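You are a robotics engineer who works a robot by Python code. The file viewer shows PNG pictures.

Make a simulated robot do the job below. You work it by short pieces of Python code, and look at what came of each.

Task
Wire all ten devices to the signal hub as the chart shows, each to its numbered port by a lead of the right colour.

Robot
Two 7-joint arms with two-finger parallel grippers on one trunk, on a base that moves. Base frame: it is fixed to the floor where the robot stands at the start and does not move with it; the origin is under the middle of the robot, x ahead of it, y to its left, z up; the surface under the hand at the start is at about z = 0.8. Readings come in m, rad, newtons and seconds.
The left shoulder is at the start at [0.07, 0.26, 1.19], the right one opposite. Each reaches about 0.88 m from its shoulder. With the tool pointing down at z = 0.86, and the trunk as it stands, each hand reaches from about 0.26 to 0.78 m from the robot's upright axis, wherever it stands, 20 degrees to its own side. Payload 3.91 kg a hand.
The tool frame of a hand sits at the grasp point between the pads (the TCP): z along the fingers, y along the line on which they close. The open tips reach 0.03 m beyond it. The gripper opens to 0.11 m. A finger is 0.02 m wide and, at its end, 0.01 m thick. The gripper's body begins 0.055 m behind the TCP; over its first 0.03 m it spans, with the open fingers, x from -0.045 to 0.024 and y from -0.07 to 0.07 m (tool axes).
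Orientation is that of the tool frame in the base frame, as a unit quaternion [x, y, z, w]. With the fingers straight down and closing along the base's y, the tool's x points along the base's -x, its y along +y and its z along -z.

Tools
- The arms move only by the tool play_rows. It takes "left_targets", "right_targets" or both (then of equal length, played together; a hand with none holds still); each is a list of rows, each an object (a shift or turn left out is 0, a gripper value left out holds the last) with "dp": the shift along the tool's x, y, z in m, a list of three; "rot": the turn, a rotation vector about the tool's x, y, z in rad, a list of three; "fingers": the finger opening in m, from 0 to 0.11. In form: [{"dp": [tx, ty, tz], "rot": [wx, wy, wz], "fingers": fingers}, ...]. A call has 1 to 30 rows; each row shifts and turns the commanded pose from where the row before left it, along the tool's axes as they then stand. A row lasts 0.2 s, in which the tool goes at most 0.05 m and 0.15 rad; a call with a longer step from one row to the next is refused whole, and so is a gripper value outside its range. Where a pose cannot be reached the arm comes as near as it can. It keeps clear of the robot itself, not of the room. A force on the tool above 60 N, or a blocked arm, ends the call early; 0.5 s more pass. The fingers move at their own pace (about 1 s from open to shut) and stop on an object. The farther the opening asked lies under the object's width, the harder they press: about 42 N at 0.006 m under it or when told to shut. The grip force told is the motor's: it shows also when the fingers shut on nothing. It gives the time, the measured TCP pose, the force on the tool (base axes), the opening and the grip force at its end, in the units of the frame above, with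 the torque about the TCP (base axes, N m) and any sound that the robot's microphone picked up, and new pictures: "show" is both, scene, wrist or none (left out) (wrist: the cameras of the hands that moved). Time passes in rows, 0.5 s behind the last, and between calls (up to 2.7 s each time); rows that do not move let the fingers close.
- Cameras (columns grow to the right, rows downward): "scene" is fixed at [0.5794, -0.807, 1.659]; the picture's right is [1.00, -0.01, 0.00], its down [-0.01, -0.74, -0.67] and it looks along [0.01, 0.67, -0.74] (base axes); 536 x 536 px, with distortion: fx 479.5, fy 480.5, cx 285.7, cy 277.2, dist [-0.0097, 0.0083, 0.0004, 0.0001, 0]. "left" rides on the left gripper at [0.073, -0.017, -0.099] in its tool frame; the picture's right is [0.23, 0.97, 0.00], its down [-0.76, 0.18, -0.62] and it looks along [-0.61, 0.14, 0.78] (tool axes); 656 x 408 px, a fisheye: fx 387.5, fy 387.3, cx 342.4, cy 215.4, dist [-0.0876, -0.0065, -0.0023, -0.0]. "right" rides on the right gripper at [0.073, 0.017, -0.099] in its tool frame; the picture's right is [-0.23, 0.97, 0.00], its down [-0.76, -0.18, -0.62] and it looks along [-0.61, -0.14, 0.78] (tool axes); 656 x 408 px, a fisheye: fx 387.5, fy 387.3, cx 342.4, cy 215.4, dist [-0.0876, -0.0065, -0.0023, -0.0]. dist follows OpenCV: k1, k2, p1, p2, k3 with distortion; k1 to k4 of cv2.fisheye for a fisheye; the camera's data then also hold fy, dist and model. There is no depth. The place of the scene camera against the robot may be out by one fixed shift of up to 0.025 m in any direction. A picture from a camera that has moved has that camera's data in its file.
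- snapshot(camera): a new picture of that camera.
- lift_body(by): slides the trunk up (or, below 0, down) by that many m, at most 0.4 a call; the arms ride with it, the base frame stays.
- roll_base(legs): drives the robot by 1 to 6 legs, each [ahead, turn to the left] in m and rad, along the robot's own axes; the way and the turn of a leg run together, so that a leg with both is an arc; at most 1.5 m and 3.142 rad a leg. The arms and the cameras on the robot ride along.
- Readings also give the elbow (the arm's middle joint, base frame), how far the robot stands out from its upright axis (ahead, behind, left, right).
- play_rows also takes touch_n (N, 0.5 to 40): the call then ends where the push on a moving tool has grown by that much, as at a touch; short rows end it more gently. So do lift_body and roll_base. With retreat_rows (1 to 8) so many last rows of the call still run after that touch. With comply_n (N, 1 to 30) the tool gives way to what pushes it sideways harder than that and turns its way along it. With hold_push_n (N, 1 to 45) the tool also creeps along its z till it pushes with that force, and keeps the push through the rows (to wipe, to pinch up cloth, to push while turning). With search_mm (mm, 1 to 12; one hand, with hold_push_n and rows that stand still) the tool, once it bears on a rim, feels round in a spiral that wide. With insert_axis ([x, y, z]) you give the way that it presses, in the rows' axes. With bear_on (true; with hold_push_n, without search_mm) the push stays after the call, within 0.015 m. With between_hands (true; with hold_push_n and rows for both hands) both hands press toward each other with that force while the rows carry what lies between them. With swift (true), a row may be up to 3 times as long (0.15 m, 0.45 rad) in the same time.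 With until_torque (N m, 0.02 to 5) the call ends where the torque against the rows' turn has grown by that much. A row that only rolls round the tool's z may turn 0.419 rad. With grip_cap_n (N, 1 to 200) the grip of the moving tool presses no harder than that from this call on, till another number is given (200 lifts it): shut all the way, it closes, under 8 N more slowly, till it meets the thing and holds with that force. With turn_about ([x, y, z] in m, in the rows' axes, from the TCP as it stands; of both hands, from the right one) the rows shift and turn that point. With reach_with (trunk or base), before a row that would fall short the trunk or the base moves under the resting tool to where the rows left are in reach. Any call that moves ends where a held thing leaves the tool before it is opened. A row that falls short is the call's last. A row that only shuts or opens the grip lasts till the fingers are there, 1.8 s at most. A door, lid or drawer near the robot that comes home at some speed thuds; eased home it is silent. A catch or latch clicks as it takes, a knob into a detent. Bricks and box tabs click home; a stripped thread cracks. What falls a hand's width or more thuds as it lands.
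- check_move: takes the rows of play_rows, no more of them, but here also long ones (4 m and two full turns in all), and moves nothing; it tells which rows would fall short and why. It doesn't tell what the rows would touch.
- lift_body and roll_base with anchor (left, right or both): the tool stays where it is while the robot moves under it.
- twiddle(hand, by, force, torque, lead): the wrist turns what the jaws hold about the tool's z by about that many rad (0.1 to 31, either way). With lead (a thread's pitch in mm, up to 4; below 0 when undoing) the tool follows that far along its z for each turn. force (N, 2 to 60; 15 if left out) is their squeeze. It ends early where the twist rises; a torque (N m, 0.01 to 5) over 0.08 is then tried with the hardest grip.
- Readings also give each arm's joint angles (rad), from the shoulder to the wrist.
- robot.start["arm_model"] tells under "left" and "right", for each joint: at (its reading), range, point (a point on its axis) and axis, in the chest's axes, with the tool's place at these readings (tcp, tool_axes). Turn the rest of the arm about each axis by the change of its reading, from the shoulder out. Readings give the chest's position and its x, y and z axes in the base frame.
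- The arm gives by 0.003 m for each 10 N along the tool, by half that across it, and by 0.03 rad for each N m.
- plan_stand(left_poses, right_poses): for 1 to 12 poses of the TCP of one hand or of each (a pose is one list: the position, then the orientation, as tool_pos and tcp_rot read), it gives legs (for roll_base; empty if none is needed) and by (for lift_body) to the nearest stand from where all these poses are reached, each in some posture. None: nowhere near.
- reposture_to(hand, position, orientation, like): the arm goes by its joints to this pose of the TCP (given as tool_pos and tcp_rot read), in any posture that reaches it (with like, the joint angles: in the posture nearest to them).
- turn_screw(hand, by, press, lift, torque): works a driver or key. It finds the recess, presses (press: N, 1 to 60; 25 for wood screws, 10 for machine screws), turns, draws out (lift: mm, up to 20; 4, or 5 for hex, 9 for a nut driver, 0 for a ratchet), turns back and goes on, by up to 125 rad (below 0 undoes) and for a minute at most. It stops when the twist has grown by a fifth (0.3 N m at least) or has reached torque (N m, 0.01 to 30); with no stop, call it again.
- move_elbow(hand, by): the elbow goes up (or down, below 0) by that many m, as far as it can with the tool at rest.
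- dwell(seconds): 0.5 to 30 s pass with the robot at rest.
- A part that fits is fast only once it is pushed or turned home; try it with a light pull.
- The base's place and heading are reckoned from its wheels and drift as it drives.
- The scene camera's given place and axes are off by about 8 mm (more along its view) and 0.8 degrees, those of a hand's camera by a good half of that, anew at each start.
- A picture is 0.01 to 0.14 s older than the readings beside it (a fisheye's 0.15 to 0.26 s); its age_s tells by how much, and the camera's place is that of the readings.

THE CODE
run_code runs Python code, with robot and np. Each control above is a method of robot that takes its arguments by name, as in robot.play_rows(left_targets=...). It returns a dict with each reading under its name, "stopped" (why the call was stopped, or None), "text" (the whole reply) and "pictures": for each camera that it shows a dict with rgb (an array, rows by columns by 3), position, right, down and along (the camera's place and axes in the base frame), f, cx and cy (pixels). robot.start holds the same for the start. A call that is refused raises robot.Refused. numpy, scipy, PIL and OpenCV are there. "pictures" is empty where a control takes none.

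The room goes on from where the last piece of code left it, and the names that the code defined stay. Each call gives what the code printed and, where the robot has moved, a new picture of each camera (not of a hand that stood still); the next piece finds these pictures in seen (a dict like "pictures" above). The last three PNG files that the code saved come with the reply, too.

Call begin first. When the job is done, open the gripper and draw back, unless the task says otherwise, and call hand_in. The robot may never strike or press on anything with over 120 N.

Request:
begin()

```text
The code runs in /workdir/runs/start0.
time: 0.0
left_tool_pos: [0.5531, 0.1423, 1.0848]
left_tcp_rot: [0.0, 1.0, -0.001, 0.0]
left_force: [0.6, 0.0, -0.4]
left_torque: [0.02, 0.02, -0.01]
left_finger_gap: 0.11
left_finger_force: 0.1
left_joint angles: [2.047, 0.274, -1.841, 1.529, -1.459, 0.464, 2.789]
left_elbow: [0.4041, 0.3332, 1.3539]
right_tool_pos: [0.4534, -0.3105, 1.1199]
right_tcp_rot: [0.0, 1.0, 0.0, 0.001]
right_force: [0.3, -0.7, 0.2]
right_torque: [0.02, 0.01, 0.02]
right_finger_gap: 0.1103
right_finger_force: 0.1
right_joint angles: [2.32, 0.747, -1.974, 2.026, -1.459, 0.534, 2.77]
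right_elbow: [0.2988, -0.4963, 1.3847]
trunk travel left (down, up): [-0.7, 0.24]
robot x, y, heading: [0.0005, -0.0027, -0.0]
stands out: [0.604, 0.284, 0.406, 0.572]
chest position: [0.0007, -0.0003, 1.1892]
chest axes: [[1.0, 0.0, -0.0002], [0.0, 1.0, 0.0001], [0.0002, -0.0001, 1.0]]
at 0 s; pictures: scene, right, left
```

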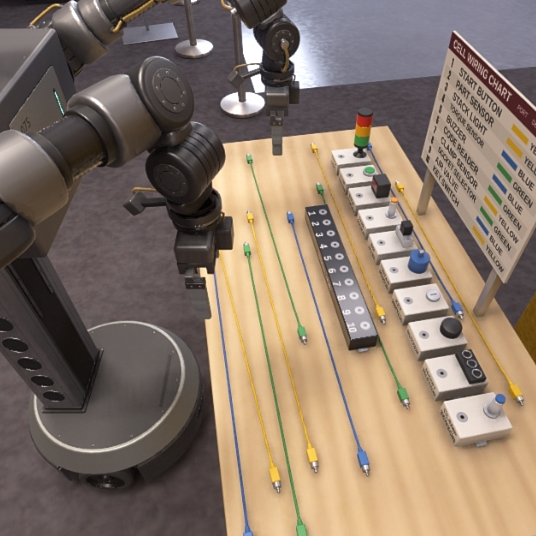

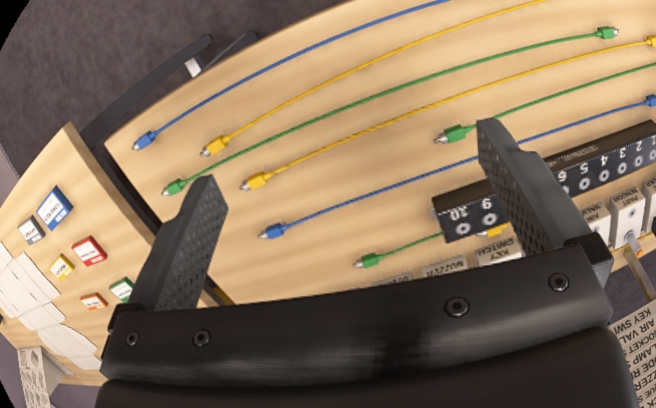

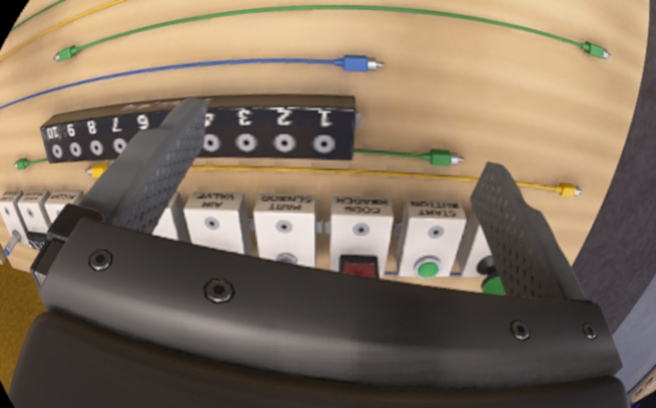

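```python
import numpy as np, cv2
from PIL import Image
print(robot.start.keys())
for k,v in robot.start['pictures'].items():
    print(k,{a:(b if a!='rgb' else b.shape) for a,b in v.items()})
print(robot.start['arm_model'])
im=robot.start['pictures']['scene']['rgb']
Image.fromarray(im).resize((1608,1608),Image.LANCZOS).save('a.png')
Image.fromarray(im[20:290,400:536]).resize((136*6,270*6),Image.LANCZOS).save('b.png')
import os; print(os.listdir('.'))
```

```text
dict_keys(['stopped', 'text', 'time', 'left_tool_pos', 'left_tcp_rot', 'left_force', 'left_torque', 'left_finger_gap', 'left_finger_force', 'left_joint angles', 'left_elbow', 'right_tool_pos', 'right_tcp_rot', 'right_force', 'right_torque', 'right_finger_gap', 'right_finger_force', 'right_joint angles', 'right_elbow', 'trunk travel left (down, up)', 'robot x, y, heading', 'stands out', 'chest position', 'chest axes', 'pictures', 'arm_model'])
scene {'position': array([ 0.5794, -0.807 ,  1.659 ]), 'right': array([ 0.9999, -0.0112,  0.    ]), 'down': array([-0.0083, -0.741 , -0.6714]), 'along': array([ 0.0075,  0.6714, -0.7411]), 'f': 479.5, 'cx': 285.7, 'cy': 277.2, 'fy': 480.5, 'dist': array([-0.0097,  0.0083,  0.0004,  0.0001,  0.    ]), 'model': 'radial', 'age_s': 0.05, 'rgb': (536, 536, 3)}
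right {'position': array([ 0.3796, -0.2928,  1.2183]), 'right': array([ 2.280e-01,  9.737e-01, -8.000e-04]), 'down': array([ 0.7624, -0.1781,  0.622 ]), 'along': array([ 0.6055, -0.1425, -0.783 ]), 'f': 387.5, 'cx': 342.4, 'cy': 215.4, 'fy': 387.3, 'dist': array([-0.0876, -0.0065, -0.0023, -0.    ]), 'model': 'fisheye', 'age_s': 0.206, 'rgb': (408, 656, 3)}
left {'position': array([0.4812, 0.1261, 1.1845]), 'right': array([-2.284e-01,  9.735e-01, -5.000e-04]), 'down': array([0.7616, 0.1789, 0.6229]), 'along': array([ 0.6065,  0.1419, -0.7823]), 'f': 387.5, 'cx': 342.4, 'cy': 215.4, 'fy': 387.3, 'dist': array([-0.0876, -0.0065, -0.0023, -0.    ]), 'model': 'fisheye', 'age_s': 0.234, 'rgb': (408, 656, 3)}
{'left': {'at': [2.04745, 0.27349, -1.84132, 1.52838, -1.45997, 0.46338, 2.78851], 'range': [[-1.15192, 2.96706], [-0.40143, 2.56563], [-2.56563, 2.56563], [0.03491, 2.51327], [-1.46608, 1.46608], [-2.00713, 2.00713], [-3.00197, 3.00197]], 'point': [[0.0698, 0.1879, 0.0001], [0.0698, 0.2603, 0.0001], [0.1669, 0.2909, 0.0502], [0.4045, 0.3337, 0.1636], [0.521, 0.1309, 0.1545], [0.5535, 0.1428, 0.0851], [0.5534, 0.1428, 0.0301]], 'axis': [[0.0, -1.0, 0.0001], [-0.4589, 0.0001, 0.8885], [-0.8554, -0.2702, -0.4418], [0.3781, 0.2572, -0.8893], [-0.8396, -0.3094, -0.4464], [-0.3457, 0.9383, 0.0], [0.0006, 0.0002, 1.0]], 'slides': [False, False, False, False, False, False, False], 'tcp': [0.5534, 0.1428, -0.1049], 'tool_axes': [[-1.0, 0.0, 0.0006], [0.0, 1.0, -0.0002], [-0.0006, -0.0002, -1.0]]}, 'right': {'at': [2.31954, 0.74683, -1.97327, 2.02668, -1.45997, 0.53459, 2.76984], 'range': [[-1.15192, 2.96706], [-0.40143, 2.56563], [-2.56563, 2.56563], [0.03491, 2.51327], [-1.46608, 1.46608], [-2.00713, 2.00713], [-3.00197, 3.00197]], 'point': [[0.0698, -0.1877, 0.0001], [0.0698, -0.26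, 0.0001], [0.1308, -0.3372, 0.0568], [0.2956, -0.4961, 0.1935], [0.4165, -0.2957, 0.1871], [0.4533, -0.3101, 0.1204], [0.4533, -0.3102, 0.0654]], 'axis': [[0.0, -1.0, 0.0001], [0.6809, -0.0001, -0.7324], [0.5375, -0.6793, 0.4997], [-0.4315, 0.2876, 0.855], [0.8016, -0.3126, 0.5097], [0.3636, 0.9316, -0.0004], [0.0001, -0.0005, -1.0]], 'slides': [False, False, False, False, False, False, False], 'tcp': [0.4533, -0.3102, -0.0696], 'tool_axes': [[-1.0, 0.0003, -0.0001], [0.0003, 1.0, -0.0005], [0.0001, -0.0005, -1.0]]}}
['now.json', '.link', '.new', 'a.png', '.mark', '.shown', 'printed.txt', 'pics', 'b.png']
at 0 s; pictures: a.png, b.png
```

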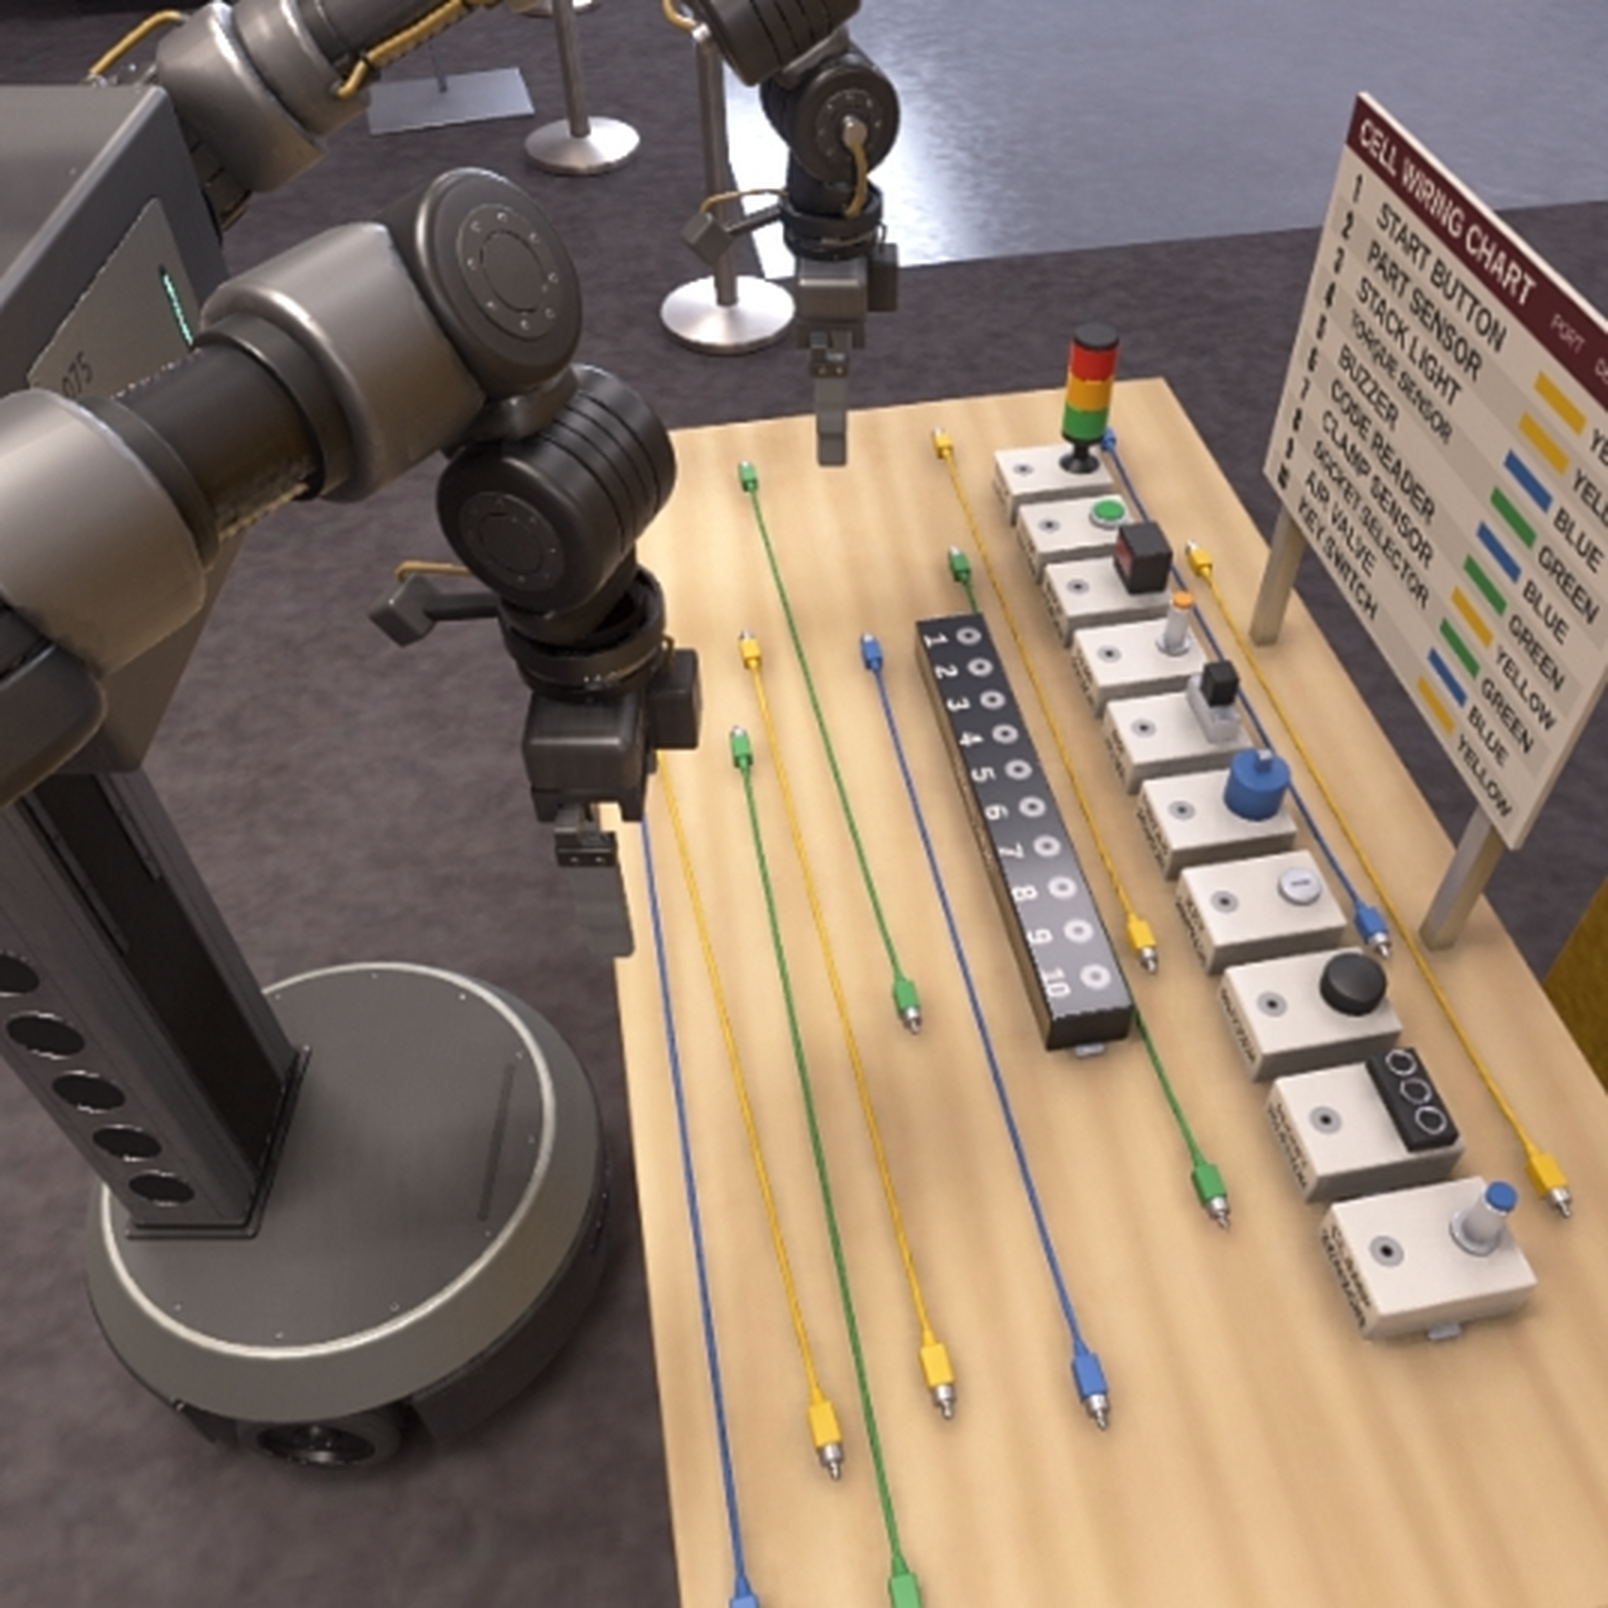

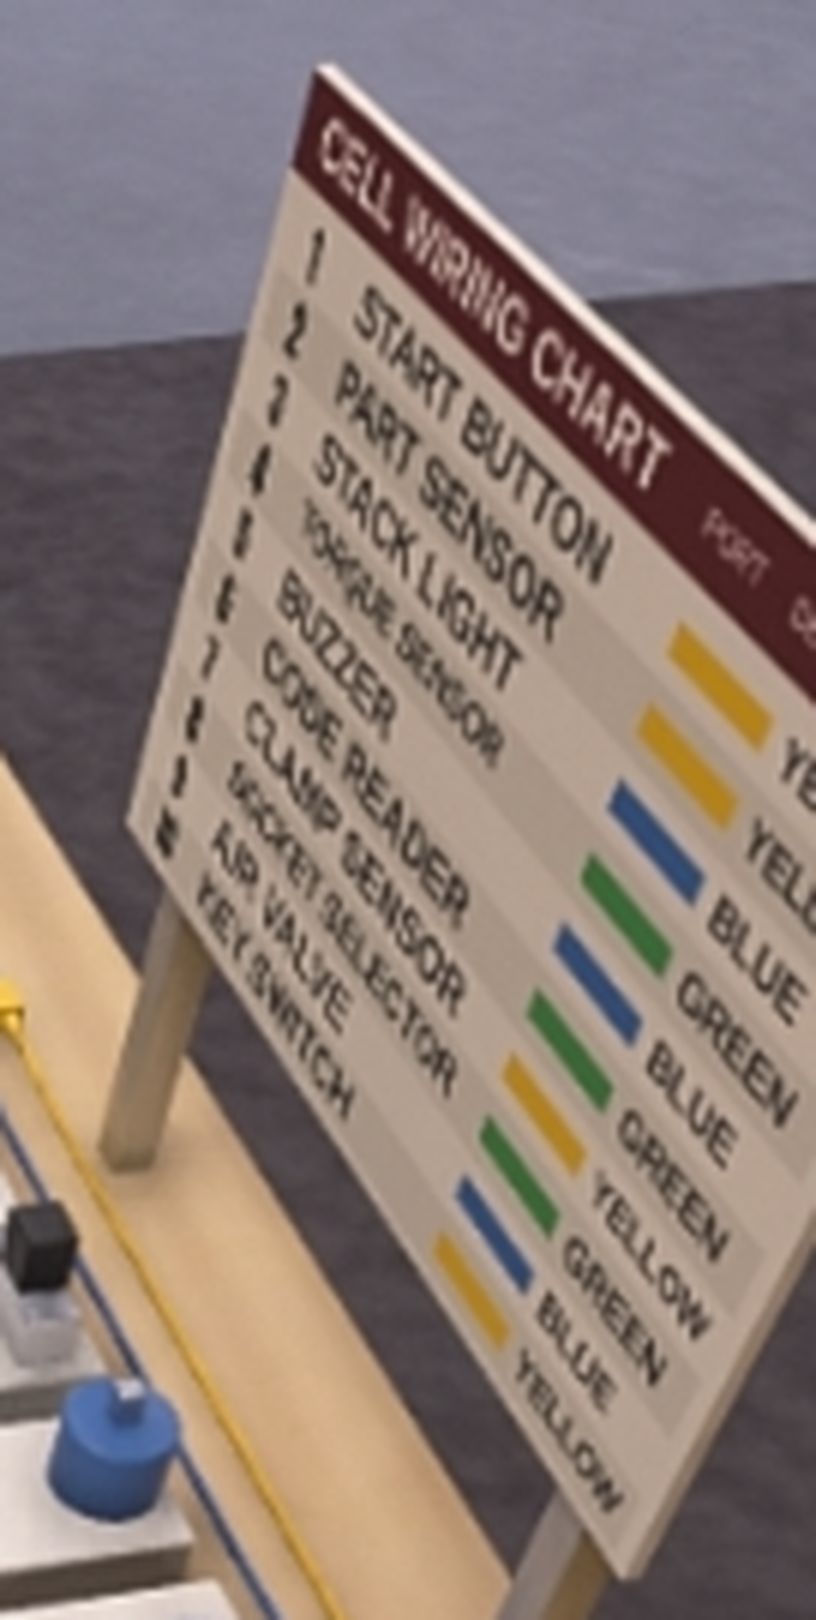

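```python
lib = r'''
import numpy as np, cv2, pickle
from PIL import Image, ImageDraw
from scipy.spatial.transform import Rotation as Rot, Slerp
np.set_printoptions(precision=4, suppress=True, linewidth=160)
def Kof(c): return np.array([[c['f'],0,c['cx']],[0,c.get('fy',c['f']),c['cy']],[0,0,1.]])
def Rcam(c): return np.stack([c['right'],c['down'],c['along']],1)
def raycam(c,uv):
    uv=np.asarray(uv,float).reshape(-1,2)
    if c['model']=='fisheye':
        x=(uv[:,0]-c['cx'])/c['f']; y=(uv[:,1]-c['cy'])/c['fy']
        td=np.hypot(x,y); t=td.copy(); k=c['dist']
        for i in range(20):
            f=t*(1+k[0]*t**2+k[1]*t**4+k[2]*t**6+k[3]*t**8)-td
            df=1+3*k[0]*t**2+5*k[1]*t**4+7*k[2]*t**6+9*k[3]*t**8
            t=t-f/df
        s=np.sin(t)/np.maximum(td,1e-12)
        return np.stack([x*s,y*s,np.cos(t)],1)
    n=cv2.undistortPoints(uv.reshape(-1,1,2),Kof(c),np.asarray(c['dist'],float)).reshape(-1,2)
    d=np.c_[n,np.ones(len(n))]
    return d/np.linalg.norm(d,axis=1)[:,None]
def ray(c,uv): return raycam(c,uv)@Rcam(c).T
def projcam(c,q):
    q=np.asarray(q,float).reshape(-1,3)
    if c['model']=='fisheye':
        r=np.hypot(q[:,0],q[:,1]); t=np.arctan2(r,q[:,2]); k=c['dist']
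        t=np.minimum(t,1.45)
        td=t*(1+k[0]*t**2+k[1]*t**4+k[2]*t**6+k[3]*t**8)
        s=td/np.maximum(r,1e-12)
        return np.stack([c['cx']+c['f']*q[:,0]*s,c['cy']+c['fy']*q[:,1]*s],1)
    k=c['dist']; x=q[:,0]/q[:,2]; y=q[:,1]/q[:,2]; r2=x*x+y*y
    rad=1+k[0]*r2+k[1]*r2*r2+k[4]*r2**3
    xd=x*rad+2*k[2]*x*y+k[3]*(r2+2*x*x); yd=y*rad+k[2]*(r2+2*y*y)+2*k[3]*x*y
    return np.stack([c['cx']+c['f']*xd,c['cy']+c['fy']*yd],1)
def proj(c,P):
    P=np.asarray(P,float).reshape(-1,3)
    return projcam(c,(P-c['position'])@Rcam(c))
def onz(c,uv,z):
    d=ray(c,uv); t=(z-c['position'][2])/d[:,2]
    return c['position']+d*t[:,None]
def tri(obs):
    A=np.zeros((3,3)); b=np.zeros(3)
    for c,uv in obs:
        d=ray(c,uv)[0]; M=np.eye(3)-np.outer(d,d); A+=M; b+=M@c['position']
    P=np.linalg.solve(A,b)
    return P,[float(np.linalg.norm(proj(c,P)[0]-np.asarray(uv))) for c,uv in obs]
def zoom(c,box=None,s=3,name='z.png',pts=None,grid=0):
    im=c['rgb'] if isinstance(c,dict) else c
    if box is None: box=(0,0,im.shape[1],im.shape[0])
    x0,y0,x1,y1=[int(v) for v in box]
    I=Image.fromarray(im).crop((x0,y0,x1,y1)).resize(((x1-x0)*s,(y1-y0)*s),Image.BICUBIC)
    D=ImageDraw.Draw(I)
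    if grid:
        for x in range((x0//grid+1)*grid,x1,grid):
            X=(x-x0+.5)*s; D.line([X,0,X,8],fill=(255,0,255)); D.text((X+2,8),str(x),fill=(255,0,255))
        for y in range((y0//grid+1)*grid,y1,grid):
            Y=(y-y0+.5)*s; D.line([0,Y,8,Y],fill=(255,0,255)); D.text((10,Y-5),str(y),fill=(255,0,255))
    if pts is not None:
        for u,v in np.asarray(pts).reshape(-1,2):
            X=(u-x0+.5)*s; Y=(v-y0+.5)*s
            D.line([X-4,Y,X+4,Y],fill=(255,0,0)); D.line([X,Y-4,X,Y+4],fill=(255,0,0))
    if name: I.save(name)
    return I
def ortho(c,z,xr,yr,res=0.001):
    # top view: up = +x, left = +y
    xs=np.arange(xr[1],xr[0],-res); ys=np.arange(yr[1],yr[0],-res)
    X,Y=np.meshgrid(xs,ys,indexing='ij')
    uv=proj(c,np.stack([X.ravel(),Y.ravel(),np.full(X.size,z)],1)).astype(np.float32)
    return cv2.remap(c['rgb'],uv[:,0].reshape(X.shape),uv[:,1].reshape(X.shape),cv2.INTER_CUBIC)
def orthoshow(c,z,xr,yr,res=0.001,name='o.png',g=0.05,pts=None):
    I=Image.fromarray(ortho(c,z,xr,yr,res)); D=ImageDraw.Draw(I)
    for x in np.arange(np.ceil(xr[0]/g)*g,xr[1],g):
        Y=(xr[1]-x)/res; D.line([0,Y,8,Y],fill=(255,0,255)); D.text((10,Y-5),'%.2f'%x,fill=(255,0,255))
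        for y in np.arange(np.ceil(yr[0]/g)*g,yr[1],g):
            X=(yr[1]-y)/res; D.ellipse([X-1,Y-1,X+1,Y+1],fill=(255,0,255))
    for y in np.arange(np.ceil(yr[0]/g)*g,yr[1],g):
        X=(yr[1]-y)/res; D.line([X,0,X,8],fill=(255,0,255)); D.text((X+2,8),'%.2f'%y,fill=(255,0,255))
    if pts is not None:
        for p in pts:
            X=(yr[1]-p[1])/res; Y=(xr[1]-p[0])/res
            D.line([X-4,Y,X+4,Y],fill=(255,0,0)); D.line([X,Y-4,X,Y+4],fill=(255,0,0))
    if name: I.save(name)
    return I
'''
open('lib.py','w').write(lib); exec(lib)
S0=robot.start['pictures']['scene']; L0=robot.start['pictures']['left']; R0=robot.start['pictures']['right']
def b3(u,v): return ((u+.5)/3-.5,(v+.5)/3-.5)
print('port1',tri([(S0,b3(968,635)),(L0,(323.5,143.5))]))
print('port2',tri([(S0,b3(980,667)),(L0,(284,143))]))
print('port10',tri([(S0,b3(1094,976)),(L0,(57,151)),(R0,(463,228))]))
print('start',tri([(S0,b3(1048,525)),(L0,(436,232))]))
print('green plug',tri([(S0,b3(748,477)),(L0,(594,50))]))
print('green plug',tri([(S0,b3(905,996)),(L0,(67,54)),(R0,(453,134))]))
print('blue plug',tri([(S0,b3(872,655)),(L0,(355,64))]))
print('blue plug',tri([(S0,b3(1089,1371)),(R0,(272,232))]))
orthoshow(S0,0.805,(0.3,1.1),(-0.7,0.6),0.001,'o.png')
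zoom(L0,None,2,'l.png',grid=50); zoom(R0,None,2,'r.png',grid=50)
```

```text
port1 (array([0.6749, 0.1531, 0.8429]), [4.949788333311242, 12.43311366185282])
port2 (array([0.683 , 0.1132, 0.8417]), [4.853829263180909, 11.819810017315923])
port10 (array([ 0.7416, -0.2069,  0.8343]), [6.106457995963725, 5.888432491735628, 3.5082766977318407])
start (array([0.7641, 0.3154, 0.8369]), [4.542562096775908, 9.935461553109462])
green plug (array([0.4743, 0.3961, 0.8485]), [3.672021989191443, 8.703094927939853])
green plug (array([ 0.6103, -0.2017,  0.8047]), [5.555247322777094, 5.502654057815521, 4.876920458217139])
blue plug (array([0.5919, 0.1647, 0.8148]), [4.329794508997381, 11.019202323699737])
blue plug (array([ 0.7166, -0.4722,  0.8004]), [3.936619511982242, 4.772489826162694])
at 0 s; pictures: o.png, l.png, r.png
```

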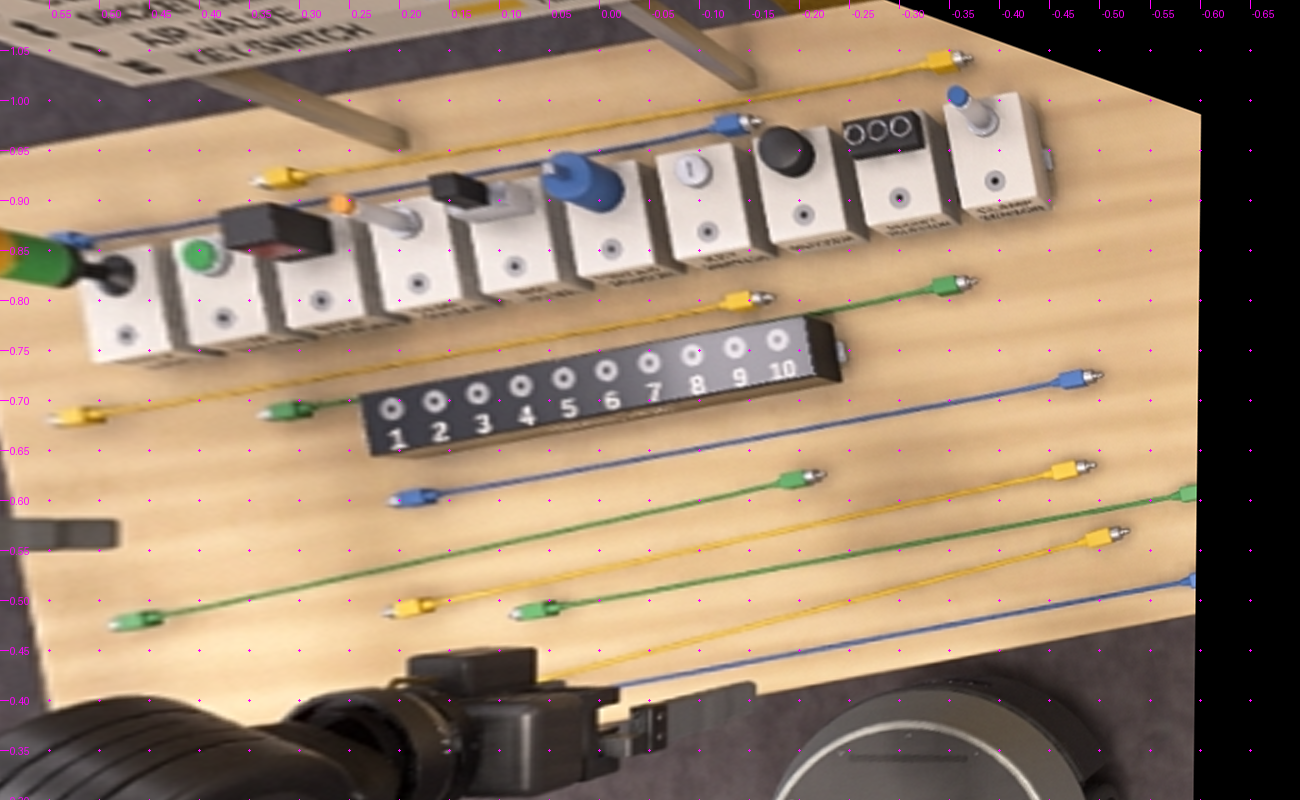

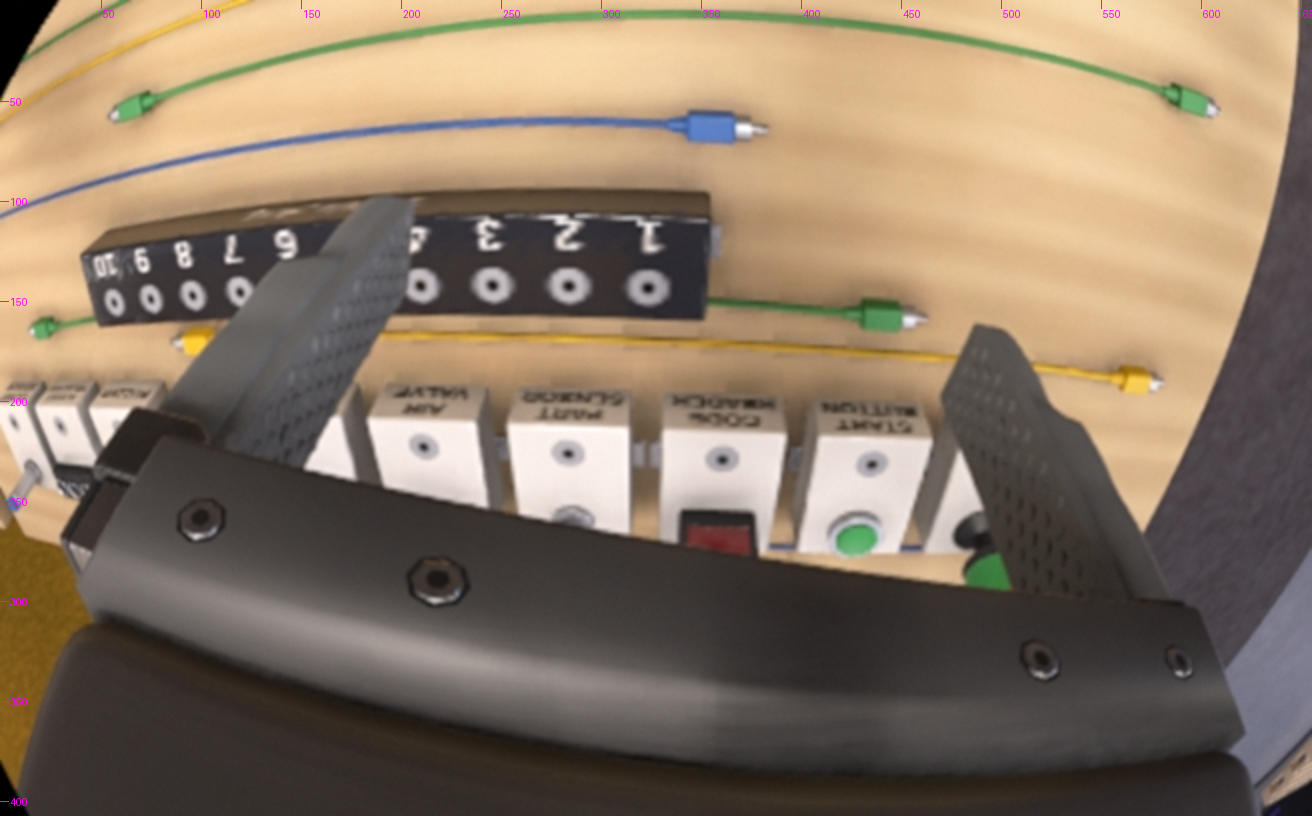

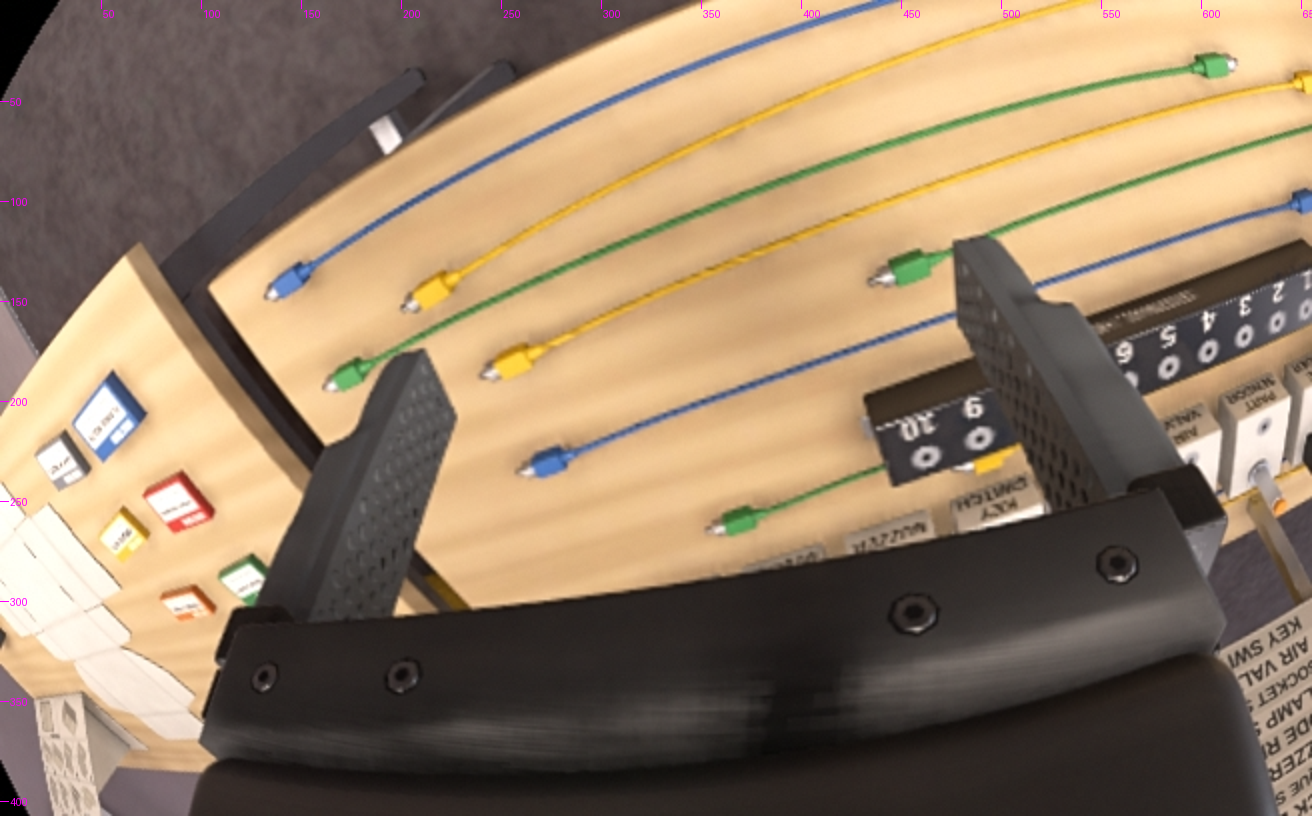

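```python
lib2 = r'''
AM=robot.start['arm_model']
def upd(r):
    global st
    st=r
    return r
def pose(h,r=None):
    r=r or st
    return np.array(r[h+'_tool_pos'],float),Rot.from_quat(r[h+'_tcp_rot']).as_matrix()
def Rz(a): return Rot.from_euler('z',a,degrees=True).as_matrix()
def Ry(a): return Rot.from_euler('y',a,degrees=True).as_matrix()
def Rx(a): return Rot.from_euler('x',a,degrees=True).as_matrix()
RD=np.diag([-1.,1,-1])
def ori(yaw=0,pitch=0,roll=0):
    # yaw about world z; pitch>0: fingers point forward (camera side low); pitch<0: fingers point to the camera side's direction (camera high)
    return Rz(yaw)@Ry(-pitch)@Rx(roll)@RD
def logR(R): return Rot.from_matrix(R).as_rotvec()
def expR(v): return Rot.from_rotvec(v).as_matrix()
def fk(h,q,full=False):
    m=AM[h]; R=np.eye(3); t=np.zeros(3); pts=[]; axs=[]
    for i in range(7):
        a=np.array(m['axis'][i]); a=a/np.linalg.norm(a); p=np.array(m['point'][i])
        pts.append(R@p+t); axs.append(R@a)
        Ri=expR(a*(q[i]-m['at'][i])); t=R@(p-Ri@p)+t; R=R@Ri
    P=R@np.array(m['tcp'])+t; Rt=R@np.array(m['tool_axes']).T
    return (P,Rt,np.array(pts),np.array(axs)) if full else (P,Rt)
def interp(p0,R0,p1,R1,n):
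    w=logR(R0.T@R1)
    return [(p0+(p1-p0)*k/n,R0@expR(w*k/n)) for k in range(1,n+1)]
def nsteps(p0,R0,p1,R1,v,w):
    return max(1,int(np.ceil(max(np.linalg.norm(p1-p0)/v,np.linalg.norm(logR(R0.T@R1))/w)-1e-9)))
def mkrows(p0,R0,seq):
    rows=[]
    for p,R in seq:
        rows.append({'dp':[float(x) for x in R0.T@(p-p0)],'rot':[float(x) for x in logR(R0.T@R)]}); p0,R0=p,R
    return rows
def brief(r=None,hs=('left','right')):
    r=r or st
    for h in hs:
        print(h,'p',np.array(r[h+'_tool_pos']),'F',r[h+'_force'],'T',r[h+'_torque'],'gap',r[h+'_finger_gap'],r[h+'_finger_force'],'q',np.round(r[h+'_joint angles'],2))
    if r.get('stopped'): print('STOPPED',r['stopped'])
def plan(targets,v=0.03,w=0.1):
    # targets: {hand:[(p,R),...]} equal number of waypoints
    cur={h:pose(h) for h in targets}; seq={h:[] for h in targets}
    nw=max(len(t) for t in targets.values())
    for k in range(nw):
        nx={}
        for h in targets:
            p,R=targets[h][min(k,len(targets[h])-1)]
            nx[h]=(np.array(p,float) if p is not None else cur[h][0],R if R is not None else cur[h][1])
        n=max(nsteps(*cur[h],*nx[h],v,w) for h in targets)
        for h in targets:
            seq[h]+=interp(*cur[h],*nx[h],n); cur[h]=nx[h]
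    return {h:mkrows(*pose(h),seq[h]) for h in targets},cur
def chk(targets,v=0.05,w=0.15):
    rows,_=plan(targets,v,w)
    n=len(next(iter(rows.values())))
    if n>30: rows,_=plan(targets,v*(n+6)/28,w*(n+6)/28)
    r=robot.check_move(**{h+'_targets':rows[h] for h in rows})
    return r['text']
def go(targets,v=0.03,w=0.1,fingers=None,quiet=False,**kw):
    rows,end=plan(targets,v,w)
    if fingers:
        for h in fingers:
            if h in rows: rows[h][0]['fingers']=fingers[h]
    n=len(next(iter(rows.values())))
    for i in range(0,n,30):
        r=upd(robot.play_rows(**{h+'_targets':rows[h][i:i+30] for h in rows},**kw))
        if r['stopped']: print('STOPPED:',r['stopped']); break
    for h in targets:
        p,R=pose(h); e=np.linalg.norm(p-end[h][0]); a=np.linalg.norm(logR(R.T@end[h][1]))
        if not quiet or e>0.004 or a>0.03: print(h,'at',p,'err %.1f mm %.1f deg'%(e*1e3,np.degrees(a)),'F',r[h+'_force'],'q',np.round(r[h+'_joint angles'],2))
    return r
def mv(h,p=None,R=None,**kw): return go({h:[(p,R)]},**kw)
SH=[]
def snap(cam):
    r=robot.snapshot(camera=cam); c=dict(r['pictures'][cam])
    if cam!='scene':
        rr=r if cam+'_tool_pos' in r else st
        c['tp'],c['tR']=pose(cam,rr)
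    c['cam']=cam; c['id']=len(SH); SH.append(c)
    return c
'''
open('lib2.py','w').write(lib2); exec(lib2)
st=robot.start
for h in ('left','right'):
    print(fk(h,st[h+'_joint angles'])[0]+st['chest position'],pose(h)[0])
print(ori(0,45))
print(chk({'left':[((0.62,0.1,1.02),ori(10,0))]}))
r=robot.snapshot(camera='left'); print(r.keys()); print(r['text'])
```

```text
[0.5539 0.1423 1.0841] [0.5531 0.1423 1.0848]
[ 0.4543 -0.3105  1.1197] [ 0.4534 -0.3105  1.1199]
[[-0.7071  0.      0.7071]
 [ 0.      1.      0.    ]
 [-0.7071  0.     -0.7071]]
every row is in reach
dict_keys(['stopped', 'text', 'taken', 'pictures'])
taken
at 0 s; pictures: scene
```

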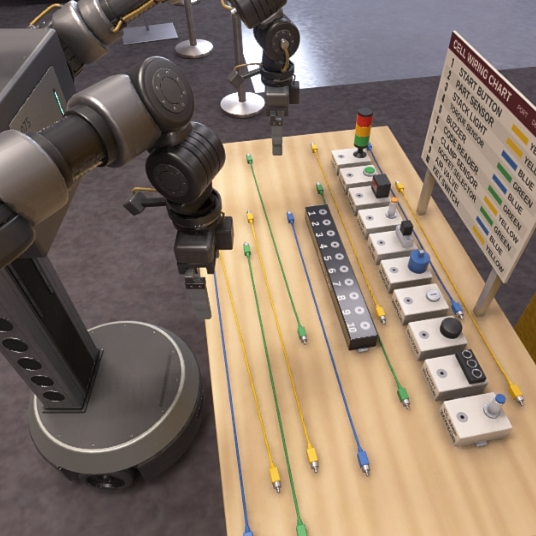

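```python
t={'left':[((0.60,0.08,1.10),ori(-5,50))]}
print(chk(t))
r=go(t); print(r['text'])
c=snap('left')
Image.fromarray(c['rgb'][::-1,::-1]).resize((1312,816),Image.BICUBIC).save('l.png')
```

```text
left hand would fall short: row 4, 5, 6 (row 4: joint 5, 7 at its end (1 is at the shoulder); short by 0.008 m and 0.105 rad; another posture of the arm reaches the last pose; with reach_with the robot looks for a place from which the rows are in reach)
left at [0.5806 0.1085 1.0937] err 35.0 mm 22.6 deg F [1.0, 0.2, -0.1] q [ 1.96  0.31 -1.64  1.8  -1.46 -0.1   3.  ]
time: 1.6
left_tool_pos: [0.5806, 0.1085, 1.0937]
left_tcp_rot: [0.027, 0.971, -0.01, 0.237]
left_force: [1.0, 0.2, -0.1]
left_torque: [-0.03, 0.02, -0.02]
left_finger_gap: 0.11
left_finger_force: 0.0
left_joint angles: [1.962, 0.311, -1.639, 1.798, -1.464, -0.099, 3.005]
left_elbow: [0.4133, 0.3456, 1.3315]
left hand out of reach, approached as far as the arm can: row 6 (row 6: joint 5, 7 at its end (1 is at the shoulder); short by 0.008 m and 0.105 rad)
right_tool_pos: [0.4532, -0.311, 1.1198]
right_tcp_rot: [0.0, 1.0, 0.0, 0.001]
right_force: [0.0, -0.3, 0.8]
right_torque: [-0.02, -0.02, -0.01]
right_finger_gap: 0.1103
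right_finger_force: 0.0
right_joint angles: [2.318, 0.747, -1.974, 2.026, -1.459, 0.534, 2.77]
right_elbow: [0.2988, -0.4963, 1.3847]
left joints allow a turn about the tool's z of: [6.109, 0.0]
trunk travel left (down, up): [-0.7, 0.24]
robot x, y, heading: [0.0005, -0.0027, -0.0]
stands out: [0.607, 0.284, 0.403, 0.573]
chest position: [0.0003, -0.0007, 1.1895]
chest axes: [[1.0, 0.0, 0.0002], [0.0, 1.0, 0.0004], [-0.0002, -0.0004, 1.0]]
at 2 s; pictures: scene, left, l.png
```

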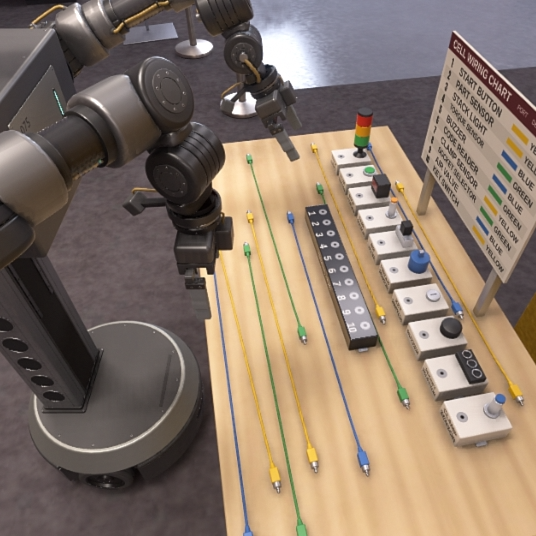

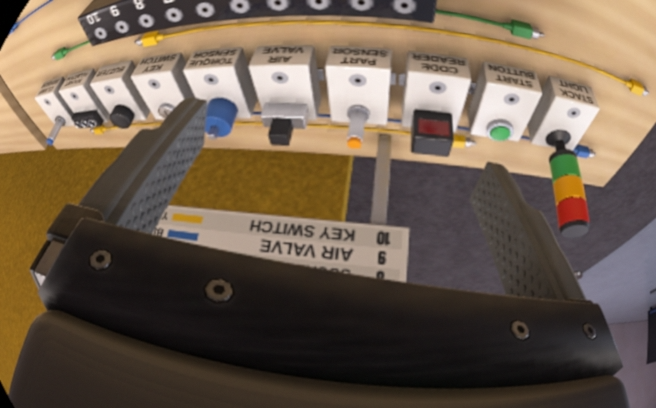

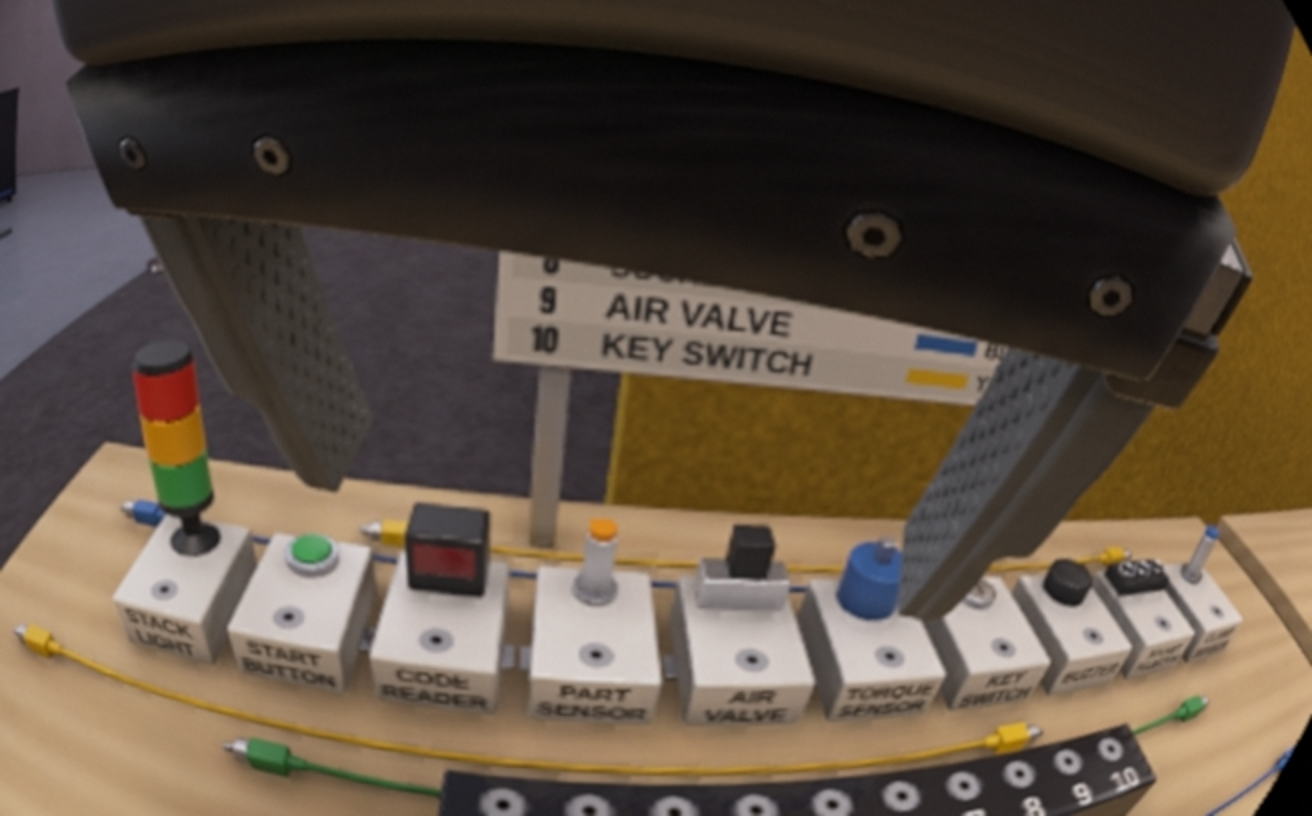

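```python
lib3=r'''
LIM={h:np.array(AM[h]['range']) for h in AM}
_AX={h:np.array(AM[h]['axis'])/np.linalg.norm(AM[h]['axis'],axis=1)[:,None] for h in AM}
_PT={h:np.array(AM[h]['point']) for h in AM}; _AT={h:np.array(AM[h]['at']) for h in AM}
def _skew(a): return np.array([[0,-a[2],a[1]],[a[2],0,-a[0]],[-a[1],a[0],0]])
_K={h:[_skew(a) for a in _AX[h]] for h in AM}; _K2={h:[k@k for k in _K[h]] for h in AM}
_TA={h:Rot.from_matrix(np.array(AM[h]['tool_axes']).T).as_matrix() for h in AM}; _TC={h:np.array(AM[h]['tcp']) for h in AM}
I3=np.eye(3)
def fk(h,q,full=False):
    R=I3; t=np.zeros(3); pts=np.empty((7,3)); axs=np.empty((7,3)); d=np.asarray(q)-_AT[h]; s=np.sin(d); c=1-np.cos(d)
    for i in range(7):
        p=_PT[h][i]; pts[i]=R@p+t; axs[i]=R@_AX[h][i]
        R=R@(I3+s[i]*_K[h][i]+c[i]*_K2[h][i]); t=pts[i]-R@p
    P=R@_TC[h]+t; Rt=R@_TA[h]
    return (P,Rt,pts,axs) if full else (P,Rt)
def flog(R):
    v=np.array([R[2,1]-R[1,2],R[0,2]-R[2,0],R[1,0]-R[0,1]])/2; s=np.linalg.norm(v); c=(np.trace(R)-1)/2
    return v*(np.arctan2(s,c)/s) if s>1e-9 else v
def ik(h,p,R,q0,iters=80,center=0.3):
    lo,hi=LIM[h][:,0]+0.02,LIM[h][:,1]-0.02
    q=np.clip(np.array(q0,float),lo,hi)
    for it in range(iters):
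        P,Rt,pts,axs=fk(h,q,True)
        e=np.r_[p-P,0.2*flog(R@Rt.T)]
        J=np.vstack([np.cross(axs,P-pts).T,0.2*axs.T])
        g=np.maximum(0,0.5-(q-lo))**2-np.maximum(0,0.5-(hi-q))**2
        free=np.ones(7)
        for k in range(3):
            Jf=J*free; Ji=Jf.T@np.linalg.inv(Jf@Jf.T+1e-4*np.eye(6))
            dq=Ji@e
            if it<iters-10: dq=dq+center*free*((np.eye(7)-Ji@Jf)@g)
            bad=((q<=lo+1e-6)&(dq<0))|((q>=hi-1e-6)&(dq>0))
            if not (bad&(free>0)).any(): break
            free[bad]=0
        m=np.abs(dq).max()
        if m>0.4: dq*=0.4/m
        q=np.clip(q+dq,lo,hi)
        if m<2e-4: break
    P,Rt=fk(h,q)
    return q,np.linalg.norm(p-P)+0.2*np.linalg.norm(flog(R@Rt.T))
def margin(h,q): return float(min((q-LIM[h][:,0]).min(),(LIM[h][:,1]-q).min()))
_rng=np.random.default_rng(0)
def ikall(h,p,R,n=20):
    out=[]
    for i in range(n):
        q0=np.array([_rng.uniform(0.5,2.3),_rng.uniform(0,1.5),_rng.uniform(-2,1),_rng.uniform(0.5,2),_rng.uniform(-1,1),_rng.uniform(-1.5,1.5),_rng.uniform(-2.8,2.8)])
        q,e=ik(h,p,R,q0)
        if e<1e-3 and not any(np.abs(q-o).max()<0.5 for o in out): out.append(q)
    return sorted(out,key=lambda q:-margin(h,q))
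def chest(r=None):
    r=r or st
    return np.array(r['chest position']),np.array(r['chest axes']).T
def tochest(p,R,ch=None):
    cp,cR=ch or chest()
    return cR.T@(np.asarray(p)-cp),cR.T@R
'''
open('lib3.py','w').write(lib3); exec(lib3)
import time
t0=time.time()
def rep(h,p,R,lab,k=4):
    s=ikall(h,np.array(p),R)
    print(lab,h,np.array(p),len(s))
    for q in s[:k]: print('    m=%.2f'%margin(h,q),np.round(q,2),'elb',np.round(fk(h,q,True)[2][3],2))
for y in (0.3,0.1,-0.1):
    for yaw in (-30,0,30):
        rep('left',(0.6,y,-0.33),ori(yaw,45),'insA yaw%d'%yaw,3)
rep('left',(0.5,0.33,-0.36),ori(-90,-45),'pickA')
rep('left',(0.5,0.0,-0.36),ori(90,-45),'pickA other')
print(time.time()-t0)
```

```text
insA yaw-30 left [ 0.6   0.3  -0.33] 5
    m=0.70 [ 0.92  0.98 -1.13  1.81 -0.69 -0.41  1.46] elb [ 0.27  0.56 -0.13]
    m=0.45 [ 1.56  0.95 -2.12  1.83 -0.24 -0.33  1.7 ] elb [ 0.31  0.55 -0.02]
    m=0.38 [ 0.56  0.75 -0.42  1.77 -1.09 -0.55  1.26] elb [ 0.25  0.51 -0.23]
insA yaw0 left [ 0.6   0.3  -0.33] 4
    m=0.60 [ 1.23  0.88 -1.56  1.92 -0.76 -0.89  2.2 ] elb [ 0.32  0.53 -0.09]
    m=0.32 [ 0.32 -0.08  0.35  1.92 -0.65 -1.43  0.29] elb [ 0.22  0.24 -0.35]
    m=0.24 [ 0.49  0.52 -0.26  1.88 -1.22 -1.15  1.63] elb [ 0.25  0.44 -0.28]
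insA yaw30 left [ 0.6   0.3  -0.33] 4
    m=0.36 [ 0.49  0.48 -0.57  1.88 -0.24 -1.65  1.28] elb [ 0.26  0.42 -0.29]
    m=0.32 [ 0.73  0.58 -1.18  1.83  1.01 -1.69  0.56] elb [ 0.3   0.44 -0.24]
    m=0.26 [ 1.7   0.38 -2.29  1.81 -1.2  -0.77 -2.69] elb [0.43 0.38 0.03]
insA yaw-30 left [ 0.6   0.1  -0.33] 4
    m=0.62 [ 1.47  0.52 -1.95  1.84 -0.48 -0.67  2.04] elb [ 0.41  0.42 -0.05]
    m=0.60 [ 0.97  0.53 -1.16  1.81 -0.87 -0.81  1.69] elb [ 0.36  0.43 -0.18]
    m=0.36 [ 0.69  0.37 -0.66  1.78 -1.1  -0.95  1.44] elb [ 0.32  0.38 -0.26]
insA yaw0 left [ 0.6   0.1  -0.33] 6
    m=0.50 [ 0.59  0.23 -0.97  1.82  0.63 -1.51  0.36] elb [ 0.29  0.32 -0.3 ]
    m=0.50 [ 0.56  0.24 -0.74  1.83 -0.34 -1.51  1.11] elb [ 0.29  0.33 -0.3 ]
    m=0.42 [ 0.62  0.19 -0.63  1.78 -1.04 -1.5   1.69] elb [ 0.31  0.31 -0.29]
insA yaw30 left [ 0.6   0.1  -0.33] 3
    m=0.15 [ 1.7  -0.18 -2.32  1.53 -1.31 -0.45 -2.39] elb [0.44 0.17 0.03]
    m=0.14 [ 0.9   0.22 -1.37  1.65  0.52 -1.86  1.2 ] elb [ 0.37  0.31 -0.23]
    m=0.12 [ 0.69  0.08 -0.77  1.62 -0.76 -1.89  1.91] elb [ 0.33  0.27 -0.28]
insA yaw-30 left [ 0.6  -0.1  -0.33] 4
    m=0.45 [ 1.23  0.05 -1.55  1.46 -0.79 -0.84  2.01] elb [ 0.43  0.25 -0.12]
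    m=0.38 [ 0.79 -0.02 -0.93  1.47 -0.69 -1.15  1.24] elb [ 0.35  0.23 -0.25]
    m=0.29 [ 0.61 -0.11 -0.74  1.51 -0.38 -1.24  0.71] elb [ 0.3   0.2  -0.29]
insA yaw0 left [ 0.6  -0.1  -0.33] 3
    m=0.28 [ 0.87 -0.12 -1.14  1.37 -0.45 -1.51  1.59] elb [ 0.36  0.19 -0.23]
    m=0.24 [ 1.   -0.17 -1.17  1.25 -1.04 -1.41  2.21] elb [ 0.39  0.17 -0.19]
    m=0.16 [ 0.76 -0.24 -1.24  1.28  0.94 -1.45  0.31] elb [ 0.33  0.14 -0.25]
insA yaw30 left [ 0.6  -0.1  -0.33] 2
    m=0.08 [ 0.93 -0.32 -1.17  1.04 -0.3  -1.76  1.87] elb [ 0.36  0.11 -0.2 ]
    m=0.06 [ 0.94 -0.34 -1.4   0.99  0.56 -1.75  1.19] elb [ 0.35  0.1  -0.2 ]
pickA left [ 0.5   0.33 -0.36] 1
    m=0.05 [ 1.67  0.09 -2.51  1.62 -1.42  0.    1.48] elb [0.45 0.28 0.01]
pickA other left [ 0.5   0.   -0.36] 2
    m=0.45 [ 0.98  0.41 -1.18  1.63 -1.02 -0.11 -2.22] elb [ 0.37  0.38 -0.19]
    m=0.40 [ 1.52  0.36 -2.16  1.7  -0.21  0.09 -1.84] elb [ 0.43  0.37 -0.04]
6.279628276824951
at 2 s; pictures: none, as the robot has not moved
```

```python
t0=time.time()
def best(h,p,R,n=8):
    s=ikall(h,np.array(p),R,n)
    return (margin(h,s[0]),s[0]) if s else (-1,None)
for z in (-0.30,-0.42,-0.54):
    print('left arm, plug pointing left, camera high; z',z)
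    for x in (0.65,0.55,0.45,0.35,0.25):
        print(x,['%.2f'%best('left',(x,y,z),ori(-90,-45),6)[0] for y in (0.75,0.6,0.45,0.3,0.15)])
print(time.time()-t0)
for z in (-0.30,-0.42):
    print('left arm, plug pointing right, camera high; z',z)
    for x in (0.65,0.55,0.45,0.35,0.25):
        print(x,['%.2f'%best('left',(x,y,z),ori(90,-45),6)[0] for y in (0.45,0.3,0.15,0,-0.15,-0.3)])
print(time.time()-t0)
```

```text
left arm, plug pointing left, camera high; z -0.3
0.65 ['-1.00', '0.43', '0.08', '-1.00', '0.11']
0.55 ['0.52', '0.09', '0.02', '0.03', '-1.00']
0.45 ['0.33', '0.16', '-1.00', '0.05', '0.06']
0.35 ['0.40', '0.05', '-1.00', '0.08', '-1.00']
0.25 ['0.54', '0.12', '-1.00', '-1.00', '-1.00']
left arm, plug pointing left, camera high; z -0.42
0.65 ['-1.00', '0.43', '0.50', '0.36', '0.12']
0.55 ['0.73', '0.42', '0.08', '0.02', '-1.00']
0.45 ['0.57', '0.25', '0.04', '-1.00', '-1.00']
0.35 ['0.45', '0.24', '-1.00', '0.02', '-1.00']
0.25 ['0.45', '0.30', '-1.00', '-1.00', '-1.00']
left arm, plug pointing left, camera high; z -0.54
0.65 ['-1.00', '-1.00', '-1.00', '-1.00', '-1.00']
0.55 ['-1.00', '0.72', '0.52', '0.34', '0.24']
0.45 ['0.64', '0.47', '0.23', '0.04', '-1.00']
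0.35 ['0.89', '0.26', '0.18', '0.02', '-1.00']
0.25 ['0.91', '0.53', '0.16', '-1.00', '-1.00']
13.33966851234436
left arm, plug pointing right, camera high; z -0.3
0.65 ['0.17', '0.03', '0.49', '0.42', '0.19', '-1.00']
0.55 ['0.31', '0.46', '0.42', '0.64', '0.41', '-1.00']
0.45 ['0.18', '0.47', '0.43', '0.53', '0.43', '0.10']
0.35 ['0.29', '0.32', '0.15', '0.24', '0.44', '0.09']
0.25 ['0.35', '0.07', '-1.00', '-1.00', '0.31', '0.03']
left arm, plug pointing right, camera high; z -0.42
0.65 ['-1.00', '0.43', '0.39', '0.43', '-1.00', '-1.00']
0.55 ['0.35', '0.49', '0.46', '0.41', '0.35', '-1.00']
0.45 ['0.30', '0.47', '0.50', '0.43', '0.49', '0.04']
0.35 ['0.14', '0.46', '0.42', '0.50', '0.41', '0.11']
0.25 ['0.08', '0.33', '0.20', '0.28', '0.38', '0.12']
23.648900747299194
at 2 s; pictures: none, as the robot has not moved
```

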